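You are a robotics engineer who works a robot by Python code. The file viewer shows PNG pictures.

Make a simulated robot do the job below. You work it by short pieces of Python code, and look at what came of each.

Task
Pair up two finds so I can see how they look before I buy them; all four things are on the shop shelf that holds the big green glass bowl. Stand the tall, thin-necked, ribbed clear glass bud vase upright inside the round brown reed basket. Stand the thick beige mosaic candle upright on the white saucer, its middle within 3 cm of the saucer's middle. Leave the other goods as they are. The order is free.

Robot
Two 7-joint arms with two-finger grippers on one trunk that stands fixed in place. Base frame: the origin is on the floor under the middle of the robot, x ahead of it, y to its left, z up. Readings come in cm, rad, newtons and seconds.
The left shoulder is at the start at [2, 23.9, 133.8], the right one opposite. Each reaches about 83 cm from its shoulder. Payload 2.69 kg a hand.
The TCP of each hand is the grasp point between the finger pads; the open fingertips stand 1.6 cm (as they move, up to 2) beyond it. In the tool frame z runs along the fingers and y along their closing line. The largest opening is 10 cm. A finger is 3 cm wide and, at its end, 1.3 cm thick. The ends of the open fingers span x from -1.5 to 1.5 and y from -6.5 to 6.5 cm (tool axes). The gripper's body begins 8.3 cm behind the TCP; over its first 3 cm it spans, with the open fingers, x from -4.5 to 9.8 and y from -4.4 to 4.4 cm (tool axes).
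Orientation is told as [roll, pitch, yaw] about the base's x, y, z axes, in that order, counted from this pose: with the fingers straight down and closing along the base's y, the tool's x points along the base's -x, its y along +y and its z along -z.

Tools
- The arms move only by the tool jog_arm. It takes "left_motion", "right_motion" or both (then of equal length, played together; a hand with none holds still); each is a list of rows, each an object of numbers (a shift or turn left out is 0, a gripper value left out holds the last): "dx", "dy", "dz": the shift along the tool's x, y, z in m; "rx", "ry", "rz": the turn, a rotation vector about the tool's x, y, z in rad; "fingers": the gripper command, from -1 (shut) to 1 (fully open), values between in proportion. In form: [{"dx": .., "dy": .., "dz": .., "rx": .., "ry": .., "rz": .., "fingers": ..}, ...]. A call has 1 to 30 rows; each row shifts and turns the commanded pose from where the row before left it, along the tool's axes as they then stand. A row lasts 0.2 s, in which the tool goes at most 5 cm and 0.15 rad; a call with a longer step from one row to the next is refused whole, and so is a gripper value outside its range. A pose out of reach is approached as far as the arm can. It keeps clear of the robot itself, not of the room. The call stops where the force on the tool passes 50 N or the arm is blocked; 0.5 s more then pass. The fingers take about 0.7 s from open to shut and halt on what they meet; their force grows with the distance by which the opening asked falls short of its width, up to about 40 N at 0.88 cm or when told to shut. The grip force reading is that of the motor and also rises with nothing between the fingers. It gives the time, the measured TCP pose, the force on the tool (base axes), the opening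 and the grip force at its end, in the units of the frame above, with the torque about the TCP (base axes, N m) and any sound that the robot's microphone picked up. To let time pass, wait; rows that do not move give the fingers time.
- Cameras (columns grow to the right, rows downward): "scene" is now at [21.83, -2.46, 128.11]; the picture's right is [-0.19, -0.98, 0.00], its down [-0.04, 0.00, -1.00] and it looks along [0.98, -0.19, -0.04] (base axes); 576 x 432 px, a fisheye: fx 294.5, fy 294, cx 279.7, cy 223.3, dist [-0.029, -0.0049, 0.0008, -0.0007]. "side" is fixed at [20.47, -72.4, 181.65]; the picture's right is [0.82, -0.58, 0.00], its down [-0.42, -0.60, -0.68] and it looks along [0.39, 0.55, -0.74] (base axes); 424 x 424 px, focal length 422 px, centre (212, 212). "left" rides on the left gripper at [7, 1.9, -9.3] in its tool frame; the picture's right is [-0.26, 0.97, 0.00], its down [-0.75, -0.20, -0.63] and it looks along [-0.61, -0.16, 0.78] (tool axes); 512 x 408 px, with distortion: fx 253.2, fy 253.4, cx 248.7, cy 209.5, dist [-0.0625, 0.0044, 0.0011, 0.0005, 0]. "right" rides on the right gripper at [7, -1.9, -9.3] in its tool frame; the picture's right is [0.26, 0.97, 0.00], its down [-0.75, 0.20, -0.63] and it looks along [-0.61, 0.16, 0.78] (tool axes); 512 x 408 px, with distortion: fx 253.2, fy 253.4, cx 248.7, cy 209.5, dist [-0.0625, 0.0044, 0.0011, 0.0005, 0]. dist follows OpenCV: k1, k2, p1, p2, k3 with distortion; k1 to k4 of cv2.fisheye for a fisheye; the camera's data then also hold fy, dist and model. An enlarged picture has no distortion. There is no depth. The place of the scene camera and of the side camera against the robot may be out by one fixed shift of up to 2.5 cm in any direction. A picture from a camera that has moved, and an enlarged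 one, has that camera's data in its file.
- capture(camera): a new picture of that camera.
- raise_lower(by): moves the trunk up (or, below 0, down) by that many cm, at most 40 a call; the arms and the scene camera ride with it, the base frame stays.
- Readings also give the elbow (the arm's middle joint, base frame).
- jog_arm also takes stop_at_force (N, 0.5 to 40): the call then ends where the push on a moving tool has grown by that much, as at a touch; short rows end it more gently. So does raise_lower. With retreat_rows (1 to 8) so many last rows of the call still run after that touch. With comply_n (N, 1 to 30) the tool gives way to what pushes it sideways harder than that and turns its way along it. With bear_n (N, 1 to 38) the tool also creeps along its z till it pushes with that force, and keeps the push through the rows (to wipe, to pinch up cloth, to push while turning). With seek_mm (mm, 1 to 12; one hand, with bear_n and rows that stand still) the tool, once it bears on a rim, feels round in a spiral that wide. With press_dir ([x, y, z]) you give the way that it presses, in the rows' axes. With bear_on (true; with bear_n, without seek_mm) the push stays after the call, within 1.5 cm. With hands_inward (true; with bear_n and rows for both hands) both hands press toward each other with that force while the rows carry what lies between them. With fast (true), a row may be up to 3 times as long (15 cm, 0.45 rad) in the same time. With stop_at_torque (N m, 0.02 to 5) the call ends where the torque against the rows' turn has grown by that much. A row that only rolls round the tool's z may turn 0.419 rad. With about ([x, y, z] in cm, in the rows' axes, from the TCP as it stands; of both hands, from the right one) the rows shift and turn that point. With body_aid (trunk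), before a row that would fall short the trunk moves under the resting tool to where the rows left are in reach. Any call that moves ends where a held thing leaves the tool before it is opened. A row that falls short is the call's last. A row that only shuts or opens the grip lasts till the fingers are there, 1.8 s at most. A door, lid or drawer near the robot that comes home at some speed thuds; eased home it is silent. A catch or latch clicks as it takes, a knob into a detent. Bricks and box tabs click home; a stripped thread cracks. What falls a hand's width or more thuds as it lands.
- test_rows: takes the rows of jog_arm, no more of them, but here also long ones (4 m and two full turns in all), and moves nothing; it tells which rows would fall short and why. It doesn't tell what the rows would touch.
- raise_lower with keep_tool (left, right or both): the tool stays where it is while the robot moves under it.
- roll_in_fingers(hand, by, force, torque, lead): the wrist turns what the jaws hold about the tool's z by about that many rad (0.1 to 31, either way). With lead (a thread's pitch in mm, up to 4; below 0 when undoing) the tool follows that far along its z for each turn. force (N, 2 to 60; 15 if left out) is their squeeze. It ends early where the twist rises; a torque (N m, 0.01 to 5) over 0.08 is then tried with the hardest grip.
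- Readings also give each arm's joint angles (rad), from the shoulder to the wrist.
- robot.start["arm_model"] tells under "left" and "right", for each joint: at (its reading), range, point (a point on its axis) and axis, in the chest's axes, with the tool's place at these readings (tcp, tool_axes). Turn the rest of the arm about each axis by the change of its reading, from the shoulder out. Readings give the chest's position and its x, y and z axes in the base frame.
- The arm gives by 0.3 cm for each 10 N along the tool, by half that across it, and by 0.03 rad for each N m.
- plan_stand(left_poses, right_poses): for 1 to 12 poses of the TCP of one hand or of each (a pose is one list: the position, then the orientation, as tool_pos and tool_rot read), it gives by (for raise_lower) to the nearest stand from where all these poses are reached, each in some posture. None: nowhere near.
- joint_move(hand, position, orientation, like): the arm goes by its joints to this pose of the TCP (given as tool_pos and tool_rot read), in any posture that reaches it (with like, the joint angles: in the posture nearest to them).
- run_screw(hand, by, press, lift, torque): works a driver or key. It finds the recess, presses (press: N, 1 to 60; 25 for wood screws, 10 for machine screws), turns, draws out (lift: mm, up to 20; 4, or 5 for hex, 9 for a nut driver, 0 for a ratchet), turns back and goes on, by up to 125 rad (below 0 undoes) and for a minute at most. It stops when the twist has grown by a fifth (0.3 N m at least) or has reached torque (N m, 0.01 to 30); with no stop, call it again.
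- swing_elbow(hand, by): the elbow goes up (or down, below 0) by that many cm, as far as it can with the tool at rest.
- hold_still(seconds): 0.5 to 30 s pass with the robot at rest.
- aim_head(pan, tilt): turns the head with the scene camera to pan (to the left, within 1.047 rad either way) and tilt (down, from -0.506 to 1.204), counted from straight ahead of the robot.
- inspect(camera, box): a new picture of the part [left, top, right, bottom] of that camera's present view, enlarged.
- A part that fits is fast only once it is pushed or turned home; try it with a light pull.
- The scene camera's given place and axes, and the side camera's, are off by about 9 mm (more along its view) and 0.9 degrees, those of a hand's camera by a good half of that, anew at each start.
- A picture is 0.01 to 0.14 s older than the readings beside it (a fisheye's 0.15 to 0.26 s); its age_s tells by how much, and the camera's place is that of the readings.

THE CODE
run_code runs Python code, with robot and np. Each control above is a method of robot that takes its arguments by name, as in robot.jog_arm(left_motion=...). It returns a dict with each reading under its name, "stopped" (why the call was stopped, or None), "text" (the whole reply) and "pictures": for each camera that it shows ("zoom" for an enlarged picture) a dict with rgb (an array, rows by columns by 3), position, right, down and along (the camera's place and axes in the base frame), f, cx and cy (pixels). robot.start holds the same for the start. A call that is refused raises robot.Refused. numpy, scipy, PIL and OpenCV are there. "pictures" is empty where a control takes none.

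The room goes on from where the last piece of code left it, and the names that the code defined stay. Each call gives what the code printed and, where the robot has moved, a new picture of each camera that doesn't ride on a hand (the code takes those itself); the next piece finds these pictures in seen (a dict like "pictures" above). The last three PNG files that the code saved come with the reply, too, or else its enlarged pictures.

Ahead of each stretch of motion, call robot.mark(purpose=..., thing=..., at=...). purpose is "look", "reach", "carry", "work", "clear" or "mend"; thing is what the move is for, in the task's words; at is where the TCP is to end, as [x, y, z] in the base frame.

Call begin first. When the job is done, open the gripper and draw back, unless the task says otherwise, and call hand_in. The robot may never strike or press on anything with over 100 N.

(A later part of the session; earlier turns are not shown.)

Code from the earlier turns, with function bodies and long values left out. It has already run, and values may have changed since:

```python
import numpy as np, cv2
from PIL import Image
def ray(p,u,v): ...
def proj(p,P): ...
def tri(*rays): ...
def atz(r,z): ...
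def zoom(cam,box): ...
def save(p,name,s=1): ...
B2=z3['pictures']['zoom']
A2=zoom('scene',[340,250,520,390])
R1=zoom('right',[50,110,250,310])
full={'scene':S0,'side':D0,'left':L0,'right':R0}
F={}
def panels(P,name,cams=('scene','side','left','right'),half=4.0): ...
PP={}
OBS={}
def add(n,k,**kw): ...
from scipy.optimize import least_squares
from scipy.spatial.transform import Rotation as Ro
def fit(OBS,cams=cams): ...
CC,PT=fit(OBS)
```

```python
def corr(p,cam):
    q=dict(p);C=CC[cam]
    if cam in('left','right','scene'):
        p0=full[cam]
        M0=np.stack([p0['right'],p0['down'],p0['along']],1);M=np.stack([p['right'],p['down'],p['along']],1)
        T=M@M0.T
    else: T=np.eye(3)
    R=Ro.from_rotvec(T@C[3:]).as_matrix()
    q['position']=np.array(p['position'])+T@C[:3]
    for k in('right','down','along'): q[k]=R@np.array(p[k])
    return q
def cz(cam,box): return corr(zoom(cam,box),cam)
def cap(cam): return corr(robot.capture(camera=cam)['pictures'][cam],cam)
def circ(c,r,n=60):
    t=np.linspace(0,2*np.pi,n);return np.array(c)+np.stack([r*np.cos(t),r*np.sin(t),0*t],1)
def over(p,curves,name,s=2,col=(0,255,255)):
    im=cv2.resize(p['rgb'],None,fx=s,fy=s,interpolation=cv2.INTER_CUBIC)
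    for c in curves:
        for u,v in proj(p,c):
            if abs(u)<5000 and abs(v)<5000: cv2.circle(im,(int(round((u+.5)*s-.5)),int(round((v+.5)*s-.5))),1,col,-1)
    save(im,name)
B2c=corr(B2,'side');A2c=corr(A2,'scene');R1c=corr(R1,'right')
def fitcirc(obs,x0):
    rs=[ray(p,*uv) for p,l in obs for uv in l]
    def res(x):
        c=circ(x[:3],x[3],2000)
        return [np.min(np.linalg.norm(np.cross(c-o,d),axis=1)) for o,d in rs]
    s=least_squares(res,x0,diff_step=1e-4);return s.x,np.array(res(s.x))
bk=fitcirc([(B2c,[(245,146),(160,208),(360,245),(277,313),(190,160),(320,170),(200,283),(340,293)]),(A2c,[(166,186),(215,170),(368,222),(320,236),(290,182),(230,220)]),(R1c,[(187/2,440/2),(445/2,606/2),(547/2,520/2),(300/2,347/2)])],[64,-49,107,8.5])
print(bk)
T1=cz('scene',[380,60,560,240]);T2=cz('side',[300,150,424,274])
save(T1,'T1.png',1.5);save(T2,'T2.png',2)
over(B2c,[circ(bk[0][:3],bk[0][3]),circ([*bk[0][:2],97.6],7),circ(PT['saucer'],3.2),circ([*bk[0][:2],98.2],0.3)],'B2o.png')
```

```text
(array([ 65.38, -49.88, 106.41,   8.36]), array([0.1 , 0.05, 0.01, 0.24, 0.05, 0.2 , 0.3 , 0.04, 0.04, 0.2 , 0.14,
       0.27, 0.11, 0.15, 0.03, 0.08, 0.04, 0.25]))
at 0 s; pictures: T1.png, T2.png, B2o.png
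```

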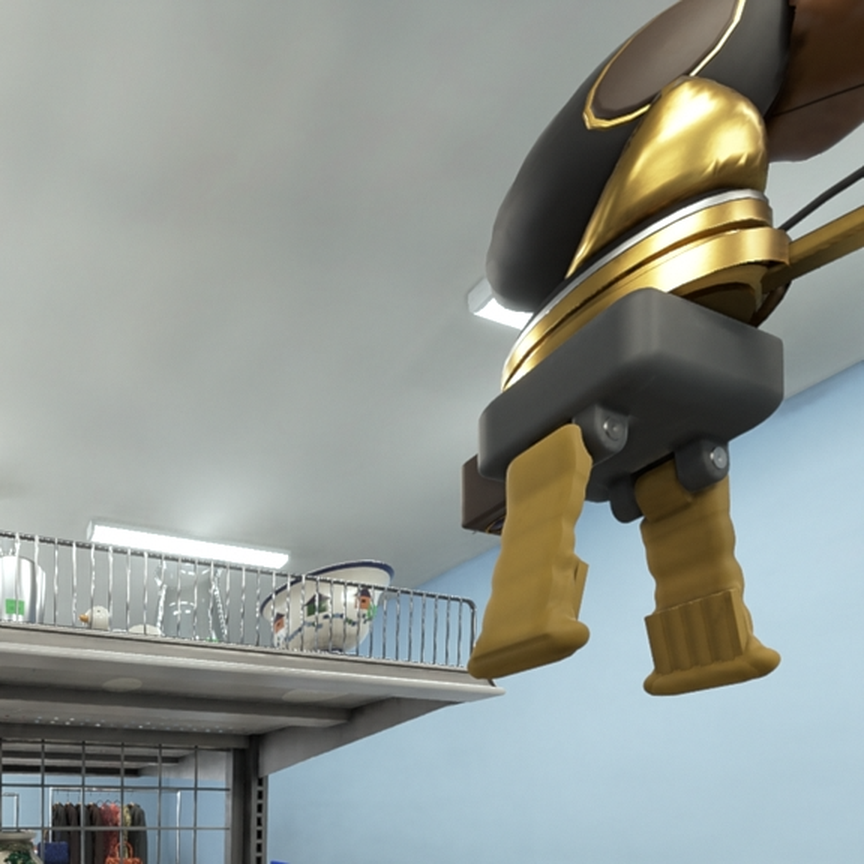

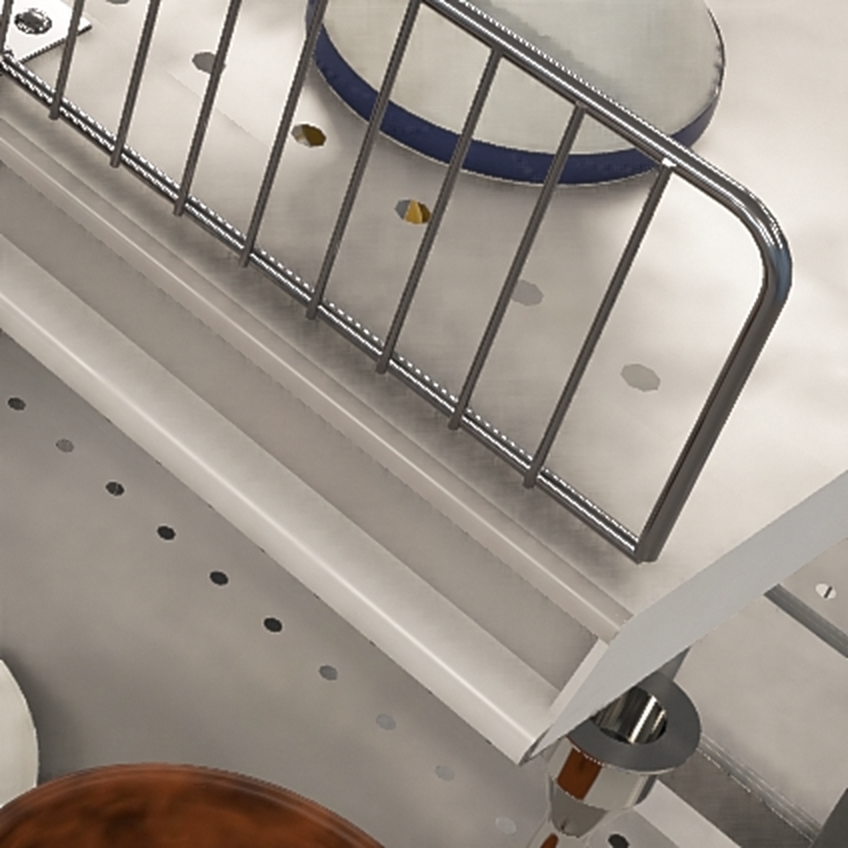

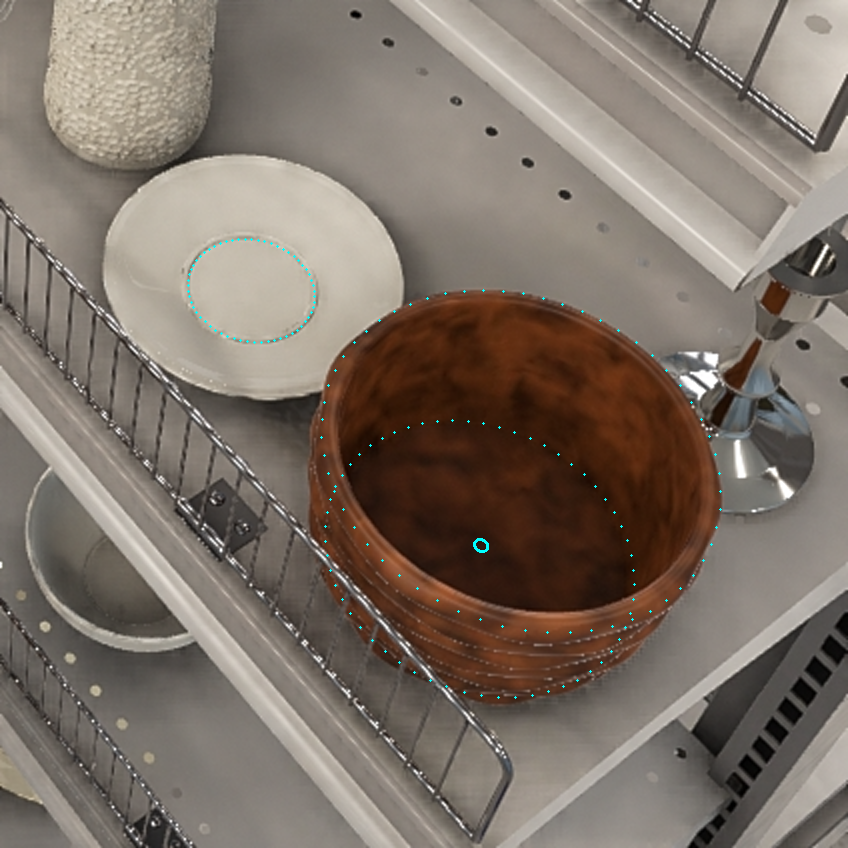

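```python
print('upper lip',tri(ray(T1,505/1.5,693/1.5),ray(T2,523/2,765/2)))
print('lower lip',tri(ray(corr(PP['railend']['scene'],'scene'),281,372),ray(corr(PP['railend']['side'],'side'),156,288),ray(corr(PP['railend']['right'],'right'),245,84)))
def aty(r,y):
    o,d=r; return o+d*(y-o[1])/d[1]
def atx(r,x):
    o,d=r; return o+d*(x-o[0])/d[0]
for uv in [(455,703),(262,775),(350,722),(250,745),(350,710)]:
    print(uv,aty(ray(T1,uv[0]/1.5,uv[1]/1.5),-59.5))
AM=robot.start['arm_model']
st=robot.start
R0m=np.diag([-1.,1,-1])
def rpy2R(r): return Ro.from_euler('xyz',r).as_matrix()@R0m
def R2rpy(R): return Ro.from_matrix(R@R0m).as_euler('xyz')
def fk(hand,q,st=st):
    m=AM[hand];R=np.eye(3);t=np.zeros(3);pts=[]
    for i in range(7):
        a=np.array(m['axis'][i]);a=a/np.linalg.norm(a);p=np.array(m['point'][i])
        pts.append(R@p+t)
        Ri=Ro.from_rotvec(a*(q[i]-m['at'][i])).as_matrix()
        t=t+R@(p-Ri@p);R=R@Ri
    tcp=R@np.array(m['tcp'])+t;Rt=R@np.array(m['tool_axes']).T
    Cx=np.array(st['chest axes']).T;c=np.array(st['chest position'])
    return Cx@tcp+c,Cx@Rt,np.array(pts)@Cx.T+c
for h in('left','right'):
    print(fk(h,st[h+'_joint angles']),st[h+'_tool_pos'],rpy2R(st[h+'_tool_rot']))
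G1=cz('side',[0,0,240,280]);save(G1,'G1.png',2)
G2=cz('scene',[0,0,220,180]);save(G2,'G2.png',1.5)
```

```text
upper lip (array([ 53.41, -59.81, 138.83]), [0.06, 0.06])
lower lip (array([ 53.24, -60.05,  94.71]), [0.01, 0.01, 0.01])
(455, 703) [ 57.49 -59.5  138.94]
(262, 775) [ 86.46 -59.5  133.57]
(350, 722) [ 69.8  -59.5  139.64]
(250, 745) [ 89.78 -59.5  139.81]
(350, 710) [ 69.87 -59.5  141.41]
(array([ 40.25,   7.07, 133.6 ]), array([[-1.  ,  0.  ,  0.02],
       [ 0.  ,  1.  ,  0.  ],
       [-0.02,  0.  , -1.  ]]), array([[  2.01,  17.03, 133.7 ],
       [  2.01,  23.94, 133.7 ],
       [  6.67,  25.76, 141.97],
       [ 19.56,  27.95, 160.6 ],
       [ 27.16,  21.51, 160.19],
       [ 39.91,   7.02, 154.09],
       [ 40.  ,   7.04, 148.59]])) [42.61, 7.07, 132.93] [[-1.  0.  0.]
 [ 0.  1.  0.]
 [ 0.  0. -1.]]
(array([ 31.61, -31.62, 133.82]), array([[-1.  , -0.  , -0.02],
       [-0.  ,  1.  , -0.  ],
       [ 0.02, -0.  , -1.  ]]), array([[  2.01, -16.92, 133.7 ],
       [  2.01, -23.83, 133.7 ],
       [  2.83, -31.55, 139.46],
       [  7.46, -48.7 , 153.69],
       [ 16.32, -44.37, 155.19],
       [ 31.99, -31.59, 154.32],
       [ 31.89, -31.6 , 148.82]])) [33.99, -31.58, 133.23] [[-1.   -0.01 -0.04]
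 [-0.01  1.   -0.  ]
 [ 0.04 -0.   -1.  ]]
at 0 s; pictures: G1.png, G2.png
```

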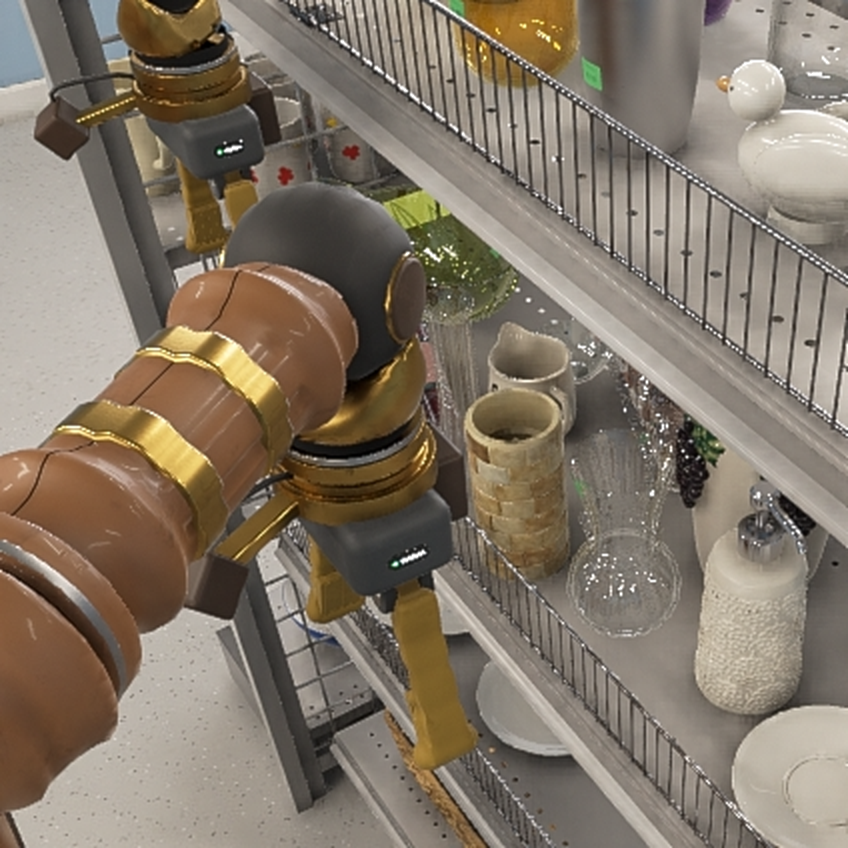

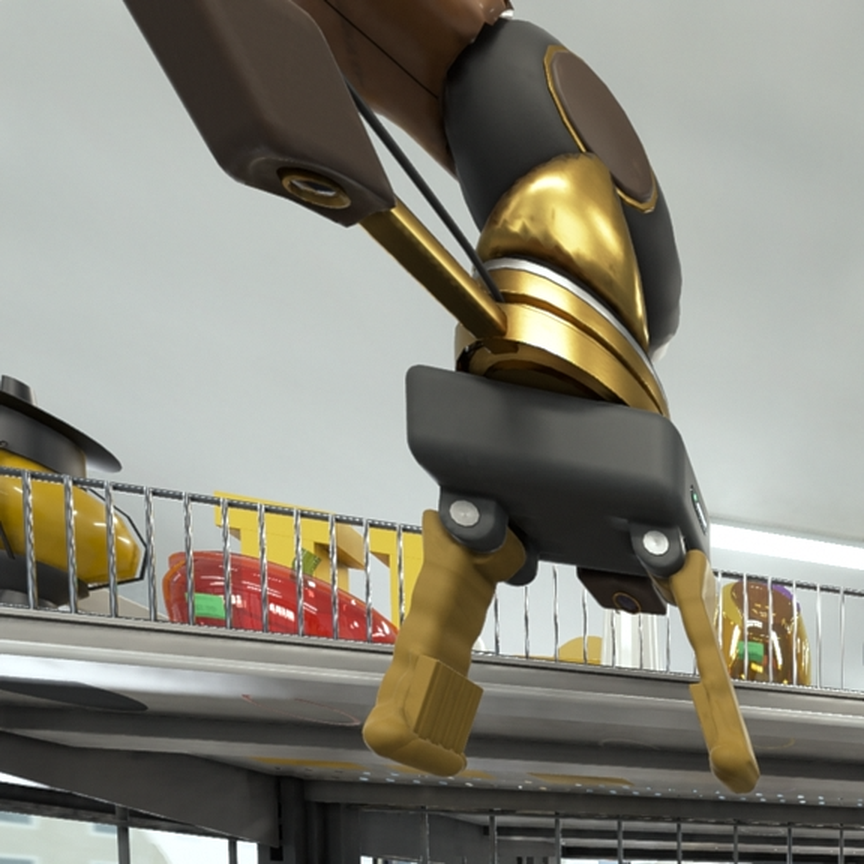

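```python
def seg(a,b,n=20): return np.linspace(a,b,n)
def handcurves(pos,R):
    cs=[seg([0,-5,0],[0,5,0]),seg([0,0,0],[0,0,-20.5],40)]
    for s in(1,-1):
        cs+=[seg([-1.5,s*6.5,1.6],[1.5,s*6.5,1.6],8),seg([-1.5,s*5,1.6],[1.5,s*5,1.6],8)]
    cs.append(circ([0,0,-13.5],4.3,30))
    return [np.array(pos)+c@R.T for c in cs]
def over2(p,sets,name,s=2):
    im=cv2.resize(p['rgb'],None,fx=s,fy=s,interpolation=cv2.INTER_CUBIC)
    for curves,col in sets:
      for c in curves:
        c=np.atleast_2d(c);c=c[(c-p['position'])@p['along']>1]
        if not len(c): continue
        for u,v in proj(p,c):
            if abs(u)<5000 and abs(v)<5000: cv2.circle(im,(int(round((u+.5)*s-.5)),int(round((v+.5)*s-.5))),1,col,-1)
    save(im,name)
a=[];b=[]
for h in('left','right'):
    a+=handcurves(st[h+'_tool_pos'],rpy2R(st[h+'_tool_rot']))
    t,R,pts=fk(h,st[h+'_joint angles']);b+=handcurves(t,R)
for p,n,s in((G1,'G1o.png',2),(G2,'G2o.png',1.5),(T1,'T1o.png',1.5)):
    over2(p,[(a,(0,255,255)),(b,(255,0,0))],n,s)
```

```text
at 0 s; pictures: G1o.png, G2o.png, T1o.png
```

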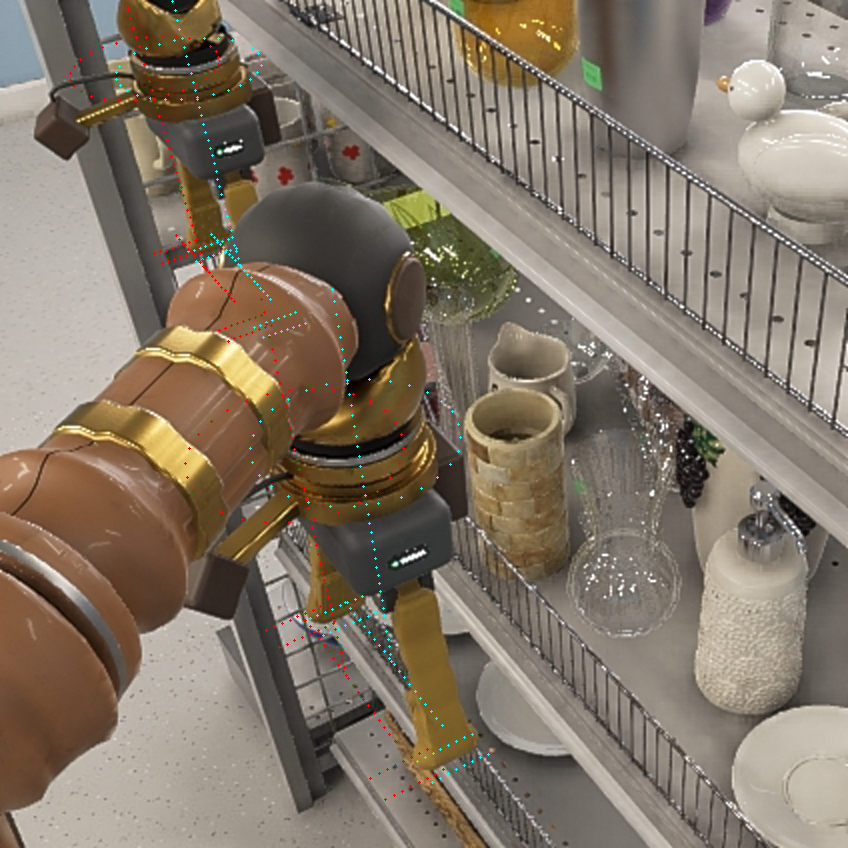

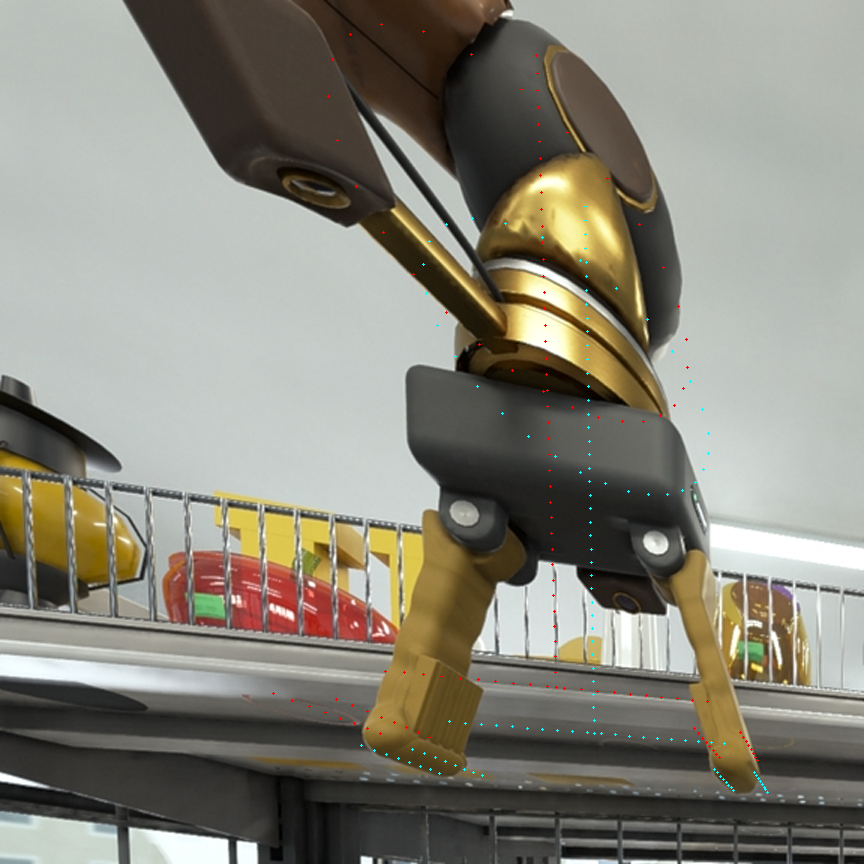

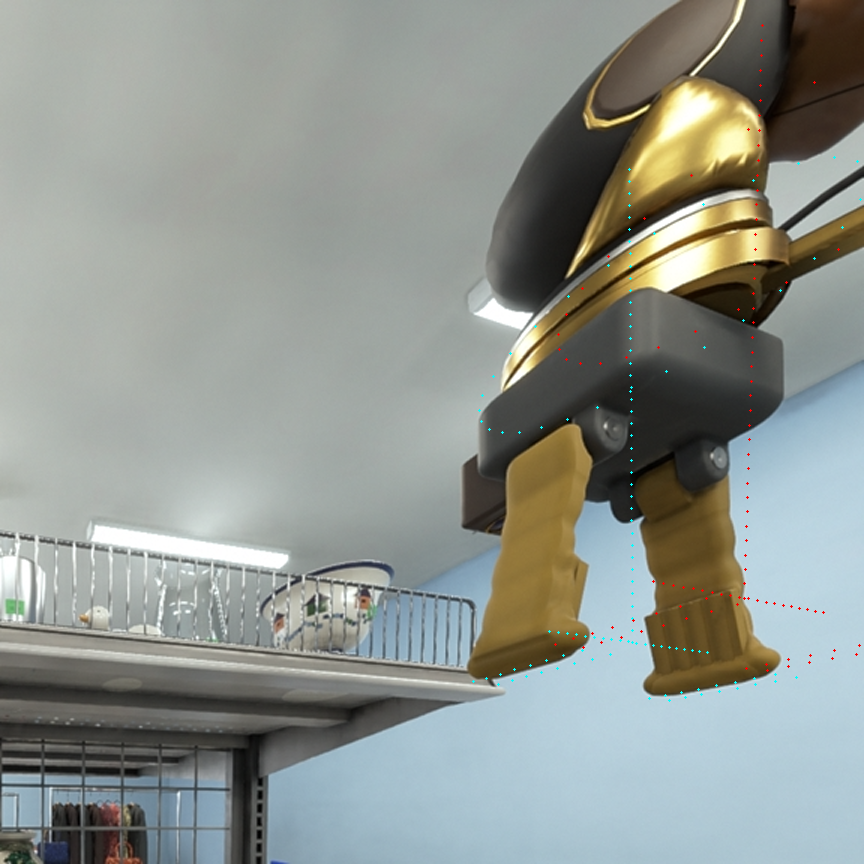

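```python
Rl=rpy2R(st['left_tool_rot']);Pl=np.array(st['left_tool_pos'])
PP['padp']=panels(Pl+Rl@[0,5,-0.5],'padp',cams=('scene','left'),half=2.6)
PP['padm']=panels(Pl+Rl@[0,-5,-0.5],'padm',cams=('scene','left'),half=2.6)
save(np.vstack([np.array(Image.open('padp.png')),np.array(Image.open('padm.png'))]),'pads.png')
V1=cz('scene',[70,240,290,420]);save(V1,'V1.png',2)
V2=cz('left',[160,130,360,270]);save(V2,'V2.png',2)
```

```text
at 0 s; pictures: pads.png, V1.png, V2.png
```

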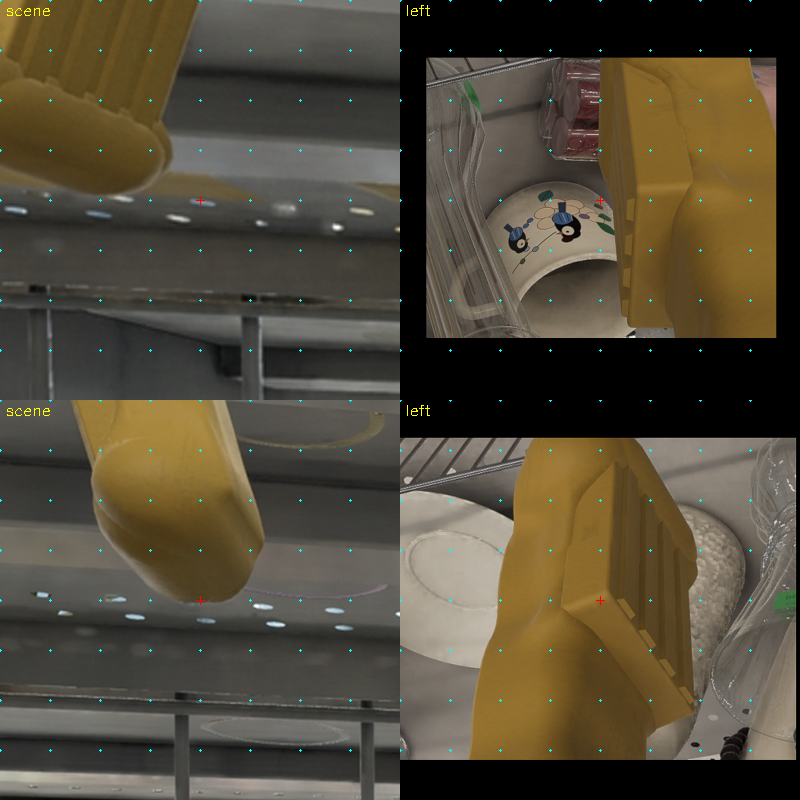

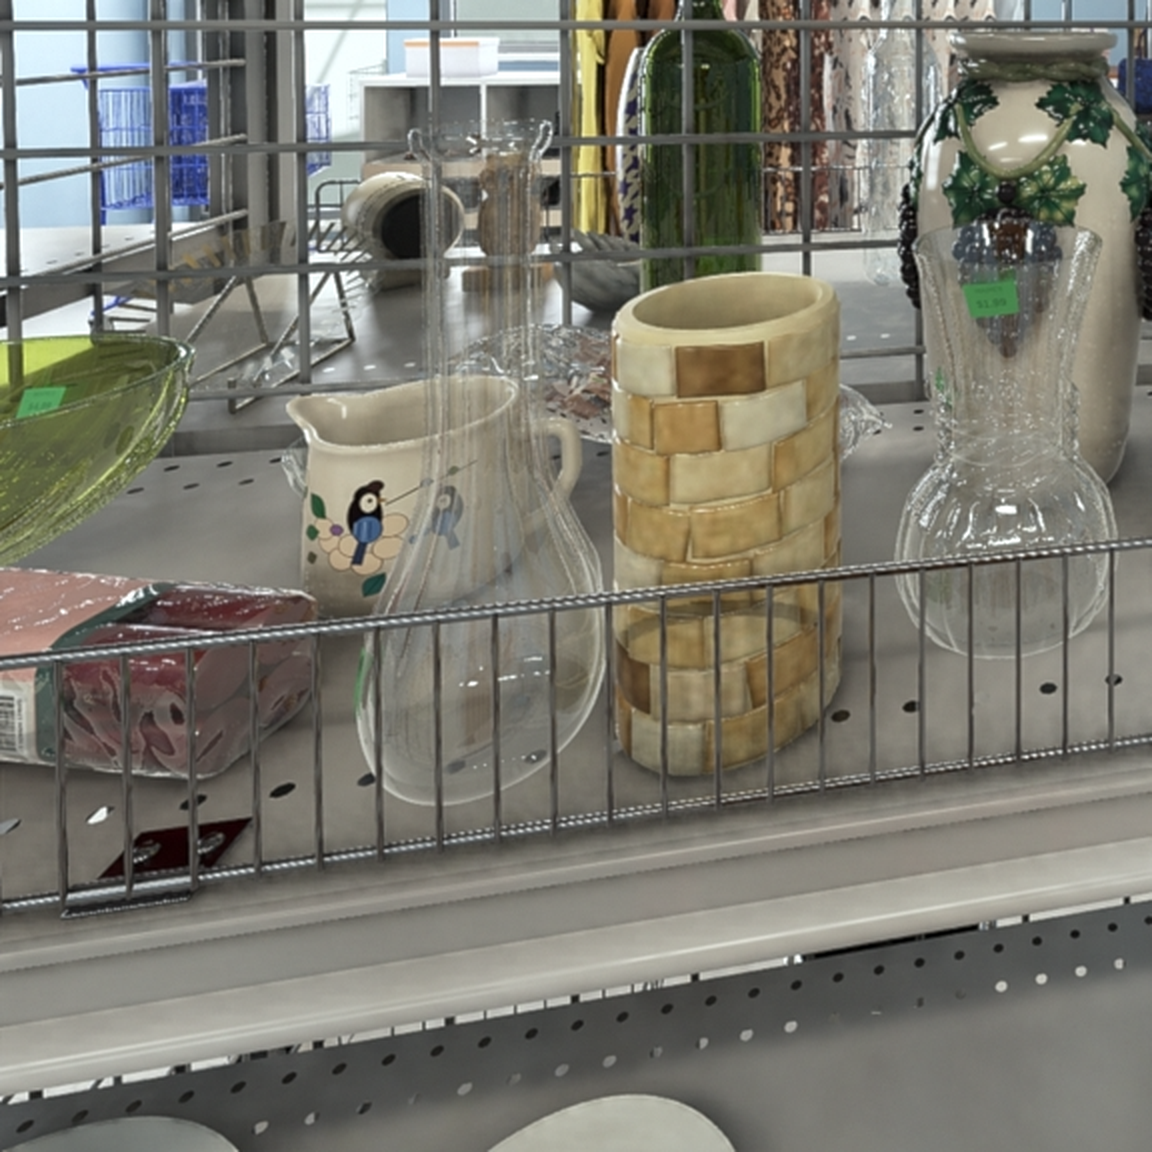

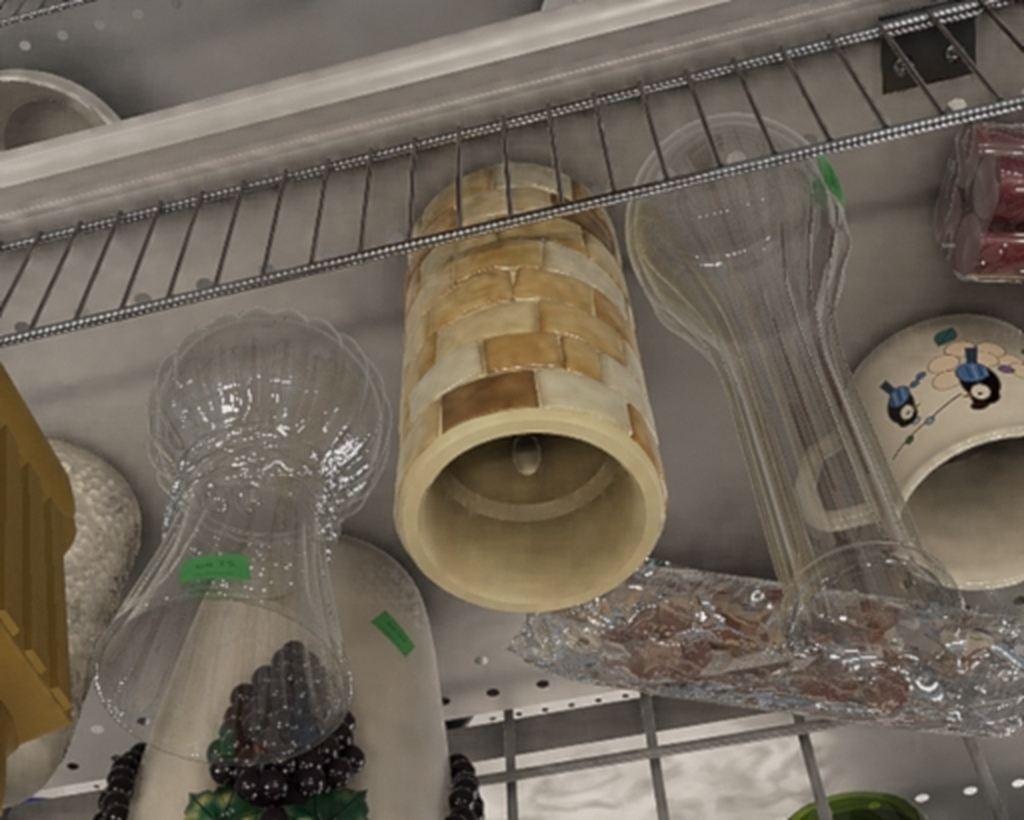

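```python
def tang(p,uv,c,s=2):
    o,d=ray(p,(uv[0]+.5)/s-.5,(uv[1]+.5)/s-.5)
    dh=d[:2]/np.linalg.norm(d[:2]);w=np.array(c[:2])-o[:2]
    t=(w@dh)/np.linalg.norm(d[:2])
    return round(float(dh[0]*w[1]-dh[1]*w[0]),2),round(float(o[2]+t*d[2]),1)
VC=PT['vtop'];CN=PT['cin']
print('vase scene',[tang(V1,u,VC) for u in[(409,135),(552,130),(423,200),(538,200),(423,300),(539,300),(421,420),(545,420),(414,500),(565,500),(385,590),(600,570),(356,700),(606,650)]])
print('vase left',[tang(V2,u,VC) for u in[(625,220),(850,235),(720,370),(838,345),(775,570),(905,510)]])
print('candle scene',[tang(V1,u,CN) for u in[(612,340),(840,310),(613,550),(842,520),(615,720),(843,660)]])
print('candle left',[tang(V2,u,CN) for u in[(396,510),(666,490),(408,260),(622,250)]])
wv=tri(ray(V1,1009/2,240/2),ray(V2,225/2,678/2));print('wide',wv,[tang(V1,u,wv[0]) for u in[(915,245),(1103,238),(895,550),(1117,530)]])
print('rail',tri(ray(V1,660/2,597/2),ray(V2,509/2,218/2)),atx(ray(V1,660/2,590/2),55.7),atx(ray(V2,509/2,222/2),55.7))
for k,l in(('padp',[(238,182),(229,320),(222,62)]),('padm',[(213,197),(295,310),(216,60)])):
    p=PP[k]['left']
    for uv,x in zip(l,(1.1,-1.1,1.1)):
        o,d=ray(p,*uv);o=Rl.T@(o-Pl);d=Rl.T@d
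        print(k,atx((o,d),x))
for uv in[(444,668),(483,689),(411,733),(456,755),(464,512),(655,541)]:
    o,d=ray(G2,uv[0]/1.5,uv[1]/1.5);o=Rl.T@(o-Pl);d=Rl.T@d
    print(uv,atx((o,d),1.1),atx((o,d),-1.1))
```

```text
vase scene [(-2.11, 120.4), (2.26, 120.3), (-1.74, 118.1), (1.77, 117.7), (-1.79, 114.5), (1.76, 113.8), (-1.92, 110.1), (1.9, 109.2), (-2.16, 107.3), (2.52, 106.0), (-3.03, 104.4), (3.67, 102.9), (-3.89, 100.8), (3.85, 99.7)]
vase left [(3.9, 97.9), (-3.41, 104.3), (1.97, 108.6), (-1.68, 109.4), (2.02, 117.8), (-1.63, 117.1)]
candle scene [(-4.02, 112.5), (4.25, 112.7), (-4.07, 104.6), (4.3, 104.0), (-4.07, 98.0), (4.32, 98.2)]
candle left [(4.24, 113.4), (-3.97, 113.3), (4.31, 98.5), (-4.12, 99.0)]
wide (array([ 64.81,  -6.64, 114.41]), [0.08, 0.08]) [(-4.09, 114.4), (4.27, 114.6), (-4.97, 100.9), (4.98, 101.3)]
rail (array([ 55.52,   5.53, 105.46]), [0.1, 0.1]) [ 55.7    5.68 105.53] [ 55.7    5.41 105.49]
padp [ 1.1   4.97 -1.72]
padp [-1.1   4.99 -1.64]
padp [1.1  5.75 0.93]
padm [ 1.1  -3.75 -1.89]
padm [-1.1  -3.89 -1.68]
padm [ 1.1  -4.67  1.02]
(444, 668) [ 1.1   4.27 -1.52] [-1.1   5.92 -2.53]
(483, 689) [ 1.1   3.07 -0.89] [-1.1   4.59 -1.83]
(411, 733) [1.1  5.34 0.92] [-1.1   7.11  0.19]
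(456, 755) [1.1  3.98 1.61] [-1.1   5.59  0.95]
(464, 512) [ 1.1   3.52 -7.18] [-1.1   5.08 -8.84]
(655, 541) [ 1.1  -2.81 -7.21] [-1.1  -1.97 -8.87]
at 0 s; pictures: none, as the robot has not moved
```

```python
from scipy.interpolate import CubicSpline, PchipInterpolator
from scipy.spatial.transform import Slerp
cur=dict(robot.start)
def Rg(th,psi): return rpy2R([0,-np.radians(90-th),np.radians(psi)])
def pose(h): return np.array(cur[h+'_tool_pos'],float),rpy2R(cur[h+'_tool_rot'])
def torows(start,poses,fing=None):
    p,R=start;rows=[]
    for i,(q,Q) in enumerate(poses):
        d=R.T@(np.array(q)-p)/100;r=Ro.from_matrix(R.T@Q).as_rotvec()
        row=dict(dx=float(d[0]),dy=float(d[1]),dz=float(d[2]),rx=float(r[0]),ry=float(r[1]),rz=float(r[2]))
        if fing is not None:
            f=fing[i] if hasattr(fing,'__len__') else fing
            if f is not None: row['fingers']=float(f)
        rows.append(row);p,R=np.array(q),Q
    return rows
def ease(n,a=0.25):
    t=(np.arange(n)+.5)/n;v=np.minimum(1,np.minimum(t,1-t)/a);s=np.cumsum(v);return s/s[-1]
def path(start,ways,n,a=0.25):
    P=np.array([start[0]]+[np.array(w[0],float) for w in ways]);Rs=Ro.from_matrix([start[1]]+[w[1] for w in ways])
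    dl=np.maximum(np.linalg.norm(np.diff(P,axis=0),axis=1),(Rs[:-1].inv()*Rs[1:]).magnitude()*25)+1e-6
    s=np.r_[0,np.cumsum(dl)];s/=s[-1]
    cs=PchipInterpolator(s,P);sl=Slerp(s,Rs)
    return [(cs(u),sl(min(u,1)).as_matrix()) for u in ease(n,a)]
def show(r,h='right'):
    print('t',r['time'],'stopped',r['stopped'])
    for k in('tool_pos','tool_rot','wrist_force','ft_torque','gripper_width','gripper_force','joint angles','elbow'): print(' ',k,r.get(h+'_'+k))
    extra=[l for l in r['text'].split('\n') if not l.startswith(('left_','right_','time','chest axes','head pan'))]
    print(extra)
def mx(rows): return max(np.linalg.norm([r['dx'],r['dy'],r['dz']]) for r in rows),max(np.linalg.norm([r['rx'],r['ry'],r['rz']]) for r in rows)
VG=np.array([60.65,12.9,116.4]);TH=15;PS=35
Rv=Rg(TH,PS);print(Rv)
hd=np.array([np.cos(np.radians(PS)),np.sin(np.radians(PS)),0])
pre=VG-8*hd+[0,0,1.5]
pr=path(pose('right'),[(pre,Rv)],20)
pl=path(pose('left'),[([36,33,133],pose('left')[1])],12);pl+= [pl[-1]]*8
rr=torows(pose('right'),pr);rl=torows(pose('left'),pl)
print(mx(rr),mx(rl))
print(robot.test_rows(left_motion=rl,right_motion=rr)['text'])
BK=np.array([65.4,-49.9,117.0])
ZL=127.6
rest=[(VG,Rv),([60.6,13.6,ZL],Rv),([54,13,ZL],Rg(TH,38)),([50.5,6,ZL],Rg(TH,38)),([51,-5,ZL],Rg(TH,28)),([54,-20,ZL],Rg(TH,14)),([60,-37,ZL],Rg(TH,-2)),([65.4,-49.9,ZL],Rg(TH,-12)),(BK,Rg(TH,-12))]
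ps=pr[1::2]+rest
rr2=torows(pose('right'),ps);rl2=torows(pose('left'),pl[1::2]+[pl[-1]]*len(rest))
t=robot.test_rows(left_motion=rl2,right_motion=rr2);print(t)
```

```text
[[-0.21 -0.57  0.79]
 [-0.15  0.82  0.55]
 [-0.97  0.   -0.26]]
(np.float64(0.03148625467840974), np.float64(0.09718752147432312)) (np.float64(0.029732592168141656), np.float64(0.0))
right hand would fall short: row 17, 18, 19 (row 17: joint 5 at its end (1 is at the shoulder); short by 1.9 cm and 0.052 rad; another posture of the arm reaches the last pose; with body_aid the robot looks for a place from which the rows are in reach)
{'stopped': None, 'text': 'right hand would fall short: row 9, 10, 11, 12 (row 9: joint 5 at its end (1 is at the shoulder); short by 3.6 cm and 0.105 rad; another posture of the arm reaches the last pose; with body_aid the robot looks for a place from which the rows are in reach)', 'right hand would fall short': 'row 9, 10, 11, 12 (row 9: joint 5 at its end (1 is at the shoulder); short by 3.6 cm and 0.105 rad; another posture of the arm reaches the last pose; with body_aid the robot looks for a place from which the rows are in reach)', 'pictures': {}}
at 0 s; pictures: scene, side
```

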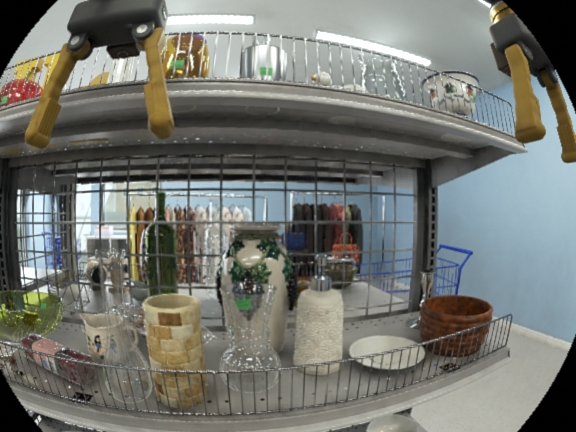

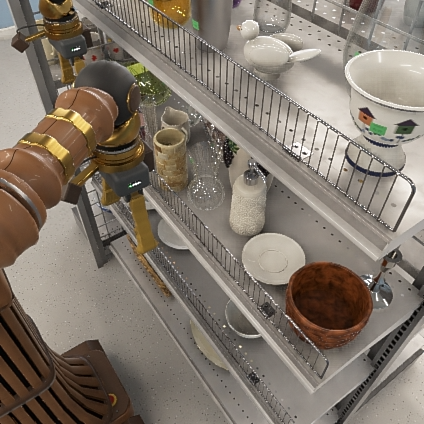

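```python
def fk2(hand,q,s=None):
    s=s or cur
    t,R,pts=fk(hand,q,s)
    Cx=np.array(s['chest axes']).T
    return Cx@t,Cx@R,pts@Cx.T
for h in('left','right'): print(fk2(h,st[h+'_joint angles'])[0],st[h+'_tool_pos'])
def swivel(pts):
    S,E,W=pts[1],pts[3],pts[5];n=(W-S)/np.linalg.norm(W-S)
    dn=np.array([0,0,-1.]);dn-=n*(dn@n);dn/=np.linalg.norm(dn);out=np.cross(dn,n)
    e=E-S;return np.degrees(np.arctan2(e@out,e@dn))
def ik(hand,P,R,sw,q0):
    def res(q):
        t,Rt,pts=fk2(hand,q)
        return np.r_[t-P,20*Ro.from_matrix(Rt@R.T).as_rotvec(),(swivel(pts)-sw)*.2,1e-3*(q-q0)]
    s=least_squares(res,q0);return s.x,np.linalg.norm(s.fun[:7])
q0=np.array(st['right_joint angles']);print('start swivel',swivel(fk2('right',q0)[2]))
print(fk2('right',[0,0,0,1.57,0,0,0])[:2])
for swf in(130,90,60,35):
    q=q0.copy();print('swivel',swf)
    for i,(P,R) in enumerate(pr+rest):
        sw=130+(swf-130)*min(1,(i+1)/14)
        q,e=ik('right',np.array(P),R,sw,q)
        if i%4==3 or i>=19: print(i,np.array(P),q,round(e,2),fk2('right',q)[2][3])
```

```text
[ 42.54   7.07 132.89] [42.61, 7.07, 132.93]
[ 33.91 -31.62 133.26] [33.99, -31.58, 133.23]
start swivel 114.5917386499908
(array([-49.5 , -23.84,  99.32]), array([[ 0.02, -0.  , -1.  ],
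       [-0.  ,  1.  , -0.  ],
       [ 1.  ,  0.  ,  0.02]]))
swivel 130
3 [ 36.13 -27.32 131.59] [ 3.05  0.73  0.38  2.13 -0.78 -1.19  0.6 ] 0.0 [  9.72 -44.46 158.01]
7 [ 41.36 -16.95 127.61] [ 2.76  0.7   0.66  2.28 -1.25 -0.79  1.03] 0.0 [ 16.43 -43.16 156.62]
11 [ 46.72  -6.32 123.52] [ 2.38  0.52  0.85  2.29 -2.23 -0.71  1.79] 0.0 [ 26.16 -37.84 153.  ]
15 [ 51.95   4.06 119.54] [ 2.05  0.24  0.87  2.07 -2.96 -0.9   2.19] 0.0 [ 33.65 -29.45 146.14]
19 [ 54.1    8.31 117.9 ] [ 1.93  0.13  0.86  1.9  -3.18 -0.96  2.28] 0.0 [ 35.39 -25.74 142.54]
20 [ 60.65  12.9  116.4 ] [ 1.82 -0.01  0.87  1.53 -3.17 -0.75  2.28] 0.0 [ 36.09 -21.18 139.29]
21 [ 60.6  13.6 127.6] [ 2.03  0.04  0.99  1.58 -2.87 -0.66  2.06] 0.0 [ 34.19 -22.61 146.07]
22 [ 54.   13.  127.6] [ 2.1   0.1   1.01  1.85 -2.91 -0.8   2.12] 0.0 [ 33.34 -24.53 147.98]
23 [ 50.5   6.  127.6] [ 2.17  0.29  0.94  2.13 -3.02 -0.87  2.18] 0.0 [ 31.58 -30.74 149.68]
24 [ 51.   -5.  127.6] [ 2.28  0.51  0.78  2.3  -3.05 -0.94  2.2 ] 0.0 [ 28.1  -37.83 150.57]
25 [ 54.  -20.  127.6] [ 2.47  0.76  0.48  2.31 -3.13 -0.87  2.22] 0.0 [ 21.83 -45.13 150.61]
26 [ 60.  -37.  127.6] [ 2.56  0.9   0.25  2.02 -3.14 -0.68  2.23] 0.0 [ 18.26 -48.65 149.06]
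27 [ 65.4 -49.9 127.6] [ 2.43  0.94  0.29  1.62 -3.1  -0.48  2.2 ] 0.0 [ 19.54 -49.44 146.31]
28 [ 65.4 -49.9 117. ] [ 2.06  0.99  0.47  1.55 -3.4  -0.6   2.4 ] 0.0 [ 22.16 -50.13 139.81]
swivel 90
3 [ 36.13 -27.32 131.59] [ 2.94  0.88  0.56  2.13 -0.9  -1.32  0.73] 0.0 [ 11.47 -47.62 154.41]
7 [ 41.36 -16.95 127.61] [ 2.37  0.92  1.14  2.28 -1.45 -1.15  1.13] 0.0 [ 20.63 -47.81 148.03]
11 [ 46.72  -6.32 123.52] [ 1.78  0.73  1.5   2.29 -2.19 -1.17  1.38] 0.0 [ 29.93 -43.02 138.52]
15 [ 51.95   4.06 119.54] [ 1.48  0.47  1.48  2.07 -2.87 -1.05  1.46] 0.0 [ 34.18 -35.86 130.26]
19 [ 54.1    8.31 117.9 ] [ 1.42  0.36  1.43  1.9  -3.14 -0.95  1.55] 0.0 [ 35.   -32.44 127.95]
20 [ 60.65  12.9  116.4 ] [ 1.4   0.18  1.44  1.53 -3.12 -0.75  1.54] 0.0 [ 35.94 -26.59 127.29]
21 [ 60.6  13.6 127.6] [ 1.58  0.18  1.56  1.58 -2.8  -0.82  1.34] 0.0 [ 36.57 -26.63 133.25]
22 [ 54.   13.  127.6] [ 1.58  0.25  1.56  1.85 -2.84 -0.96  1.39] 0.0 [ 36.27 -29.03 133.25]
23 [ 50.5   6.  127.6] [ 1.58  0.48  1.56  2.13 -2.86 -1.01  1.41] 0.0 [ 34.27 -36.1  133.23]
24 [ 51.   -5.  127.6] [ 1.57  0.76  1.56  2.3  -2.87 -1.07  1.43] 0.0 [ 29.67 -43.96 133.22]
25 [ 54.  -20.  127.6] [ 1.56  1.11  1.57  2.31 -2.85 -0.98  1.4 ] 0.0 [ 21.21 -51.44 133.22]
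26 [ 60.  -37.  127.6] [ 1.55  1.29  1.59  2.02 -2.8  -0.8   1.32] 0.0 [ 16.08 -53.99 133.24]
27 [ 65.4 -49.9 127.6] [ 1.55  1.25  1.59  1.62 -2.71 -0.62  1.2 ] 0.0 [ 17.14 -53.55 133.25]
28 [ 65.4 -49.9 117. ] [ 1.1   1.2   1.87  1.55 -3.08 -0.55  1.45] 0.0 [ 17.44 -52.8  127.61]
swivel 60
3 [ 36.13 -27.32 131.59] [ 2.81  0.98  0.75  2.13 -0.98 -1.43  0.81] 0.0 [ 13.04 -49.44 151.43]
7 [ 41.36 -16.95 127.61] [ 1.93  0.97  1.65  2.28 -1.56 -1.43  1.15] 0.0 [ 23.84 -48.65 140.76]
11 [ 46.72  -6.32 123.52] [ 1.28  0.65  2.04  2.29 -2.29 -1.5   1.11] 0.0 [ 30.8  -41.13 126.74]
15 [ 51.95   4.06 119.54] [ 1.01  0.4   1.98  2.07 -2.89 -1.17  0.96] 0.0 [ 30.74 -33.94 117.9 ]
19 [ 54.1    8.31 117.9 ] [ 0.99  0.32  1.9   1.9  -3.1  -0.96  1.01] 0.0 [ 30.79 -31.35 116.6 ]
20 [ 60.65  12.9  116.4 ] [ 1.05  0.14  1.89  1.53 -3.09 -0.77  1.  ] 0.0 [ 32.58 -25.67 117.97]
21 [ 60.6  13.6 127.6] [ 1.22  0.1   2.    1.58 -2.86 -0.94  0.86] 0.0 [ 34.98 -24.48 123.29]
22 [ 54.   13.  127.6] [ 1.17  0.17  1.98  1.85 -2.88 -1.08  0.91] 0.0 [ 34.31 -26.66 121.78]
23 [ 50.5   6.  127.6] [ 1.1   0.38  2.04  2.13 -2.84 -1.15  0.9 ] 0.0 [ 32.33 -33.26 120.44]
24 [ 51.   -5.  127.6] [ 1.    0.62  2.18  2.3  -2.83 -1.21  0.91] 0.0 [ 28.24 -40.62 119.72]
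25 [ 54.  -20.  127.6] [ 0.78  0.89  2.49  2.31 -2.76 -1.14  0.86] 0.0 [ 20.99 -47.81 119.69]
26 [ 60.  -37.  127.6] [ 0.65  1.03  2.74  2.02 -2.7  -0.98  0.77] 0.0 [ 16.94 -50.79 120.93]
27 [ 65.4 -49.9 127.6] [ 0.79  1.05  2.68  1.62 -2.64 -0.8   0.67] 0.0 [ 18.27 -51.07 123.09]
28 [ 65.4 -49.9 117. ] [ 0.55  0.95  2.75  1.55 -2.86 -0.61  0.76] 0.0 [ 16.64 -49.42 118.12]
swivel 35
3 [ 36.13 -27.32 131.59] [ 2.66  1.05  0.94  2.13 -1.04 -1.53  0.87] 0.0 [ 14.48 -50.57 148.81]
7 [ 41.36 -16.95 127.61] [ 1.57  0.9   2.05  2.28 -1.65 -1.66  1.14] 0.0 [ 26.33 -47.54 134.68]
11 [ 46.72  -6.32 123.52] [ 0.98  0.45  2.38  2.29 -2.43 -1.75  0.87] 0.0 [ 30.06 -35.97 118.21]
15 [ 51.95   4.06 119.54] [ 0.7   0.2   2.32  2.07 -2.95 -1.26  0.56] 0.0 [ 26.02 -28.18 110.02]
19 [ 54.1    8.31 117.9 ] [ 0.68  0.15  2.25  1.9  -3.09 -0.97  0.57] 0.0 [ 25.55 -26.52 109.36]
20 [ 60.65  12.9  116.4 ] [ 0.8   0.01  2.24  1.53 -3.08 -0.79  0.55] 0.0 [ 28.31 -21.71 112.01]
21 [ 60.6  13.6 127.6] [ 0.98 -0.06  2.32  1.58 -2.95 -1.02  0.49] 0.0 [ 31.72 -19.64 116.92]
22 [ 54.   13.  127.6] [ 0.89 -0.01  2.29  1.85 -2.96 -1.16  0.52] 0.0 [ 30.27 -21.3  114.46]
23 [ 50.5   6.  127.6] [ 0.8   0.16  2.36  2.13 -2.88 -1.26  0.49] 0.0 [ 28.44 -26.86 112.27]
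24 [ 51.   -5.  127.6] [ 0.69  0.35  2.54  2.3  -2.86 -1.34  0.5 ] 0.0 [ 25.59 -33.18 111.1 ]
25 [ 54.  -20.  127.6] [ 0.55  0.55  2.85  2.31 -2.77 -1.29  0.46] 0.0 [ 21.04 -39.89 111.05]
26 [ 60.  -37.  127.6] [ 0.53  0.68  3.09  2.02 -2.72 -1.14  0.38] 0.0 [ 19.16 -43.94 113.07]
27 [ 65.4 -49.9 127.6] [ 0.67  0.75  3.09  1.62 -2.69 -0.95  0.29] 0.0 [ 20.95 -45.76 116.6 ]
28 [ 65.4 -49.9 117. ] [ 0.47  0.66  3.14  1.55 -2.78 -0.72  0.28] 0.0 [ 18.01 -43.69 112.06]
at 0 s; pictures: none, as the robot has not moved
```

```python
def trial(swf,n=22,verbose=False):
    qf,e=ik('right',pre,Rv,swf,np.array([1.6,.3,1.2,1.9,0,.95,-1.3]))
    ps=[];e0=pose('right')[0]-fk2('right',q0)[0]
    for u in ease(n):
        q=q0+(qf-q0)*u
        t,R,pts=fk2('right',q);ps.append((t+e0*(1-u),Ro.from_matrix(R).as_matrix()))
        if verbose: print(round(u,2),t,R2rpy(ps[-1][1]),'wrist',pts[5],'sw',round(swivel(pts)),q[4:])
    ps[-1]=(pre,Rv)
    return ps,qf
for swf in(115,100,85,70):
    ps,qf=trial(swf,verbose=swf==100)
    pl=path(pose('left'),[([36,33,133],pose('left')[1])],12)
    al=ps+[rest[i] for i in(0,1,3,4,5,6,7,8)]
    rr=torows(pose('right'),al);rl=torows(pose('left'),pl+[pl[-1]]*(len(al)-12))
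    print(swf,qf,mx(rr[:22]),robot.test_rows(left_motion=rl,right_motion=rr)['text'])
```

```text
115 [ 1.76  0.25  1.05  1.9  -0.02  0.95 -1.14] (np.float64(0.04128782386428676), np.float64(0.15228863314474503)) every row is in reach
0.01 [ 34.11 -31.29 133.16] [0.01 0.03 0.02] wrist [ 34.77 -31.46 153.65] sw 115 [-0.85 -1.53  0.67]
0.02 [ 34.69 -30.29 132.86] [0.04 0.02 0.06] wrist [ 35.14 -31.05 153.34] sw 116 [-0.83 -1.49  0.64]
0.05 [ 35.64 -28.59 132.36] [ 0.09 -0.    0.12] wrist [ 35.76 -30.37 152.79] sw 117 [-0.81 -1.42  0.58]
0.09 [ 36.9  -26.17 131.71] [ 0.15 -0.05  0.21] wrist [ 36.6  -29.39 151.96] sw 118 [-0.78 -1.32  0.5 ]
0.14 [ 38.42 -23.   130.95] [ 0.23 -0.11  0.31] wrist [ 37.64 -28.09 150.79] sw 120 [-0.74 -1.2   0.39]
0.2 [ 40.12 -19.09 130.13] [ 0.31 -0.21  0.41] wrist [ 38.81 -26.45 149.22] sw 121 [-0.68 -1.05  0.27]
0.26 [ 41.67 -15.2  129.45] [ 0.38 -0.33  0.49] wrist [ 39.86 -24.75 147.51] sw 123 [-0.63 -0.9   0.14]
0.32 [ 43.08 -11.42 128.9 ] [ 0.44 -0.45  0.55] wrist [ 40.76 -23.01 145.66] sw 123 [-0.58 -0.75  0.02]
0.38 [ 44.4   -7.82 128.47] [ 0.48 -0.58  0.59] wrist [ 41.5  -21.23 143.69] sw 123 [-0.53 -0.6  -0.11]
0.44 [ 45.65  -4.46 128.1 ] [ 0.52 -0.71  0.61] wrist [ 42.05 -19.43 141.64] sw 123 [-0.48 -0.45 -0.24]
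0.5 [ 46.86  -1.42 127.77] [ 0.55 -0.83  0.61] wrist [ 42.41 -17.61 139.53] sw 122 [-0.43 -0.3  -0.36]
0.56 [ 48.06   1.27 127.41] [ 0.58 -0.95  0.58] wrist [ 42.56 -15.78 137.38] sw 121 [-0.38 -0.15 -0.49]
0.62 [ 49.24   3.56 126.95] [ 0.6  -1.06  0.54] wrist [ 42.51 -13.95 135.22] sw 120 [-0.33  0.   -0.62]
0.68 [ 50.4    5.42 126.31] [ 0.61 -1.16  0.48] wrist [ 42.25 -12.14 133.08] sw 118 [-0.28  0.15 -0.74]
0.74 [ 51.51   6.84 125.43] [ 0.61 -1.23  0.42] wrist [ 41.79 -10.34 130.99] sw 115 [-0.23  0.3  -0.87]
0.8 [ 52.51   7.82 124.24] [ 0.57 -1.29  0.37] wrist [ 41.13  -8.56 128.98] sw 112 [-0.17  0.45 -0.99]
0.86 [ 53.33   8.39 122.71] [ 0.47 -1.33  0.38] wrist [ 40.31  -6.83 127.06] sw 109 [-0.12  0.61 -1.12]
0.91 [ 53.82   8.57 121.19] [ 0.33 -1.34  0.44] wrist [ 39.51  -5.43 125.59] sw 106 [-0.08  0.73 -1.22]
0.95 [ 54.05   8.54 119.83] [ 0.19 -1.34  0.51] wrist [ 38.83  -4.38 124.51] sw 103 [-0.05  0.82 -1.3 ]
0.98 [ 54.11   8.44 118.79] [ 0.08 -1.32  0.57] wrist [ 38.31  -3.63 123.77] sw 102 [-0.03  0.89 -1.36]
0.99 [ 54.11   8.35 118.13] [ 0.02 -1.31  0.6 ] wrist [ 37.98  -3.19 123.35] sw 100 [-0.01  0.93 -1.4 ]
1.0 [ 54.1    8.31 117.9 ] [ 0.   -1.31  0.61] wrist [ 37.88  -3.05 123.21] sw 100 [-0.01  0.95 -1.41]
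100 [ 1.56  0.33  1.27  1.9  -0.01  0.95 -1.41] (np.float64(0.043400993018585764), np.float64(0.17244395289545414)) every row is in reach
85 [ 1.34  0.37  1.51  1.9   0.01  0.95 -1.68] (np.float64(0.04604804191383656), np.float64(0.1935733542740251)) every row is in reach
70 [ 1.13  0.36  1.75  1.9   0.03  0.95 -1.95] (np.float64(0.04923948961309328), np.float64(0.2156030440564785)) every row is in reach
at 0 s; pictures: scene, side
```

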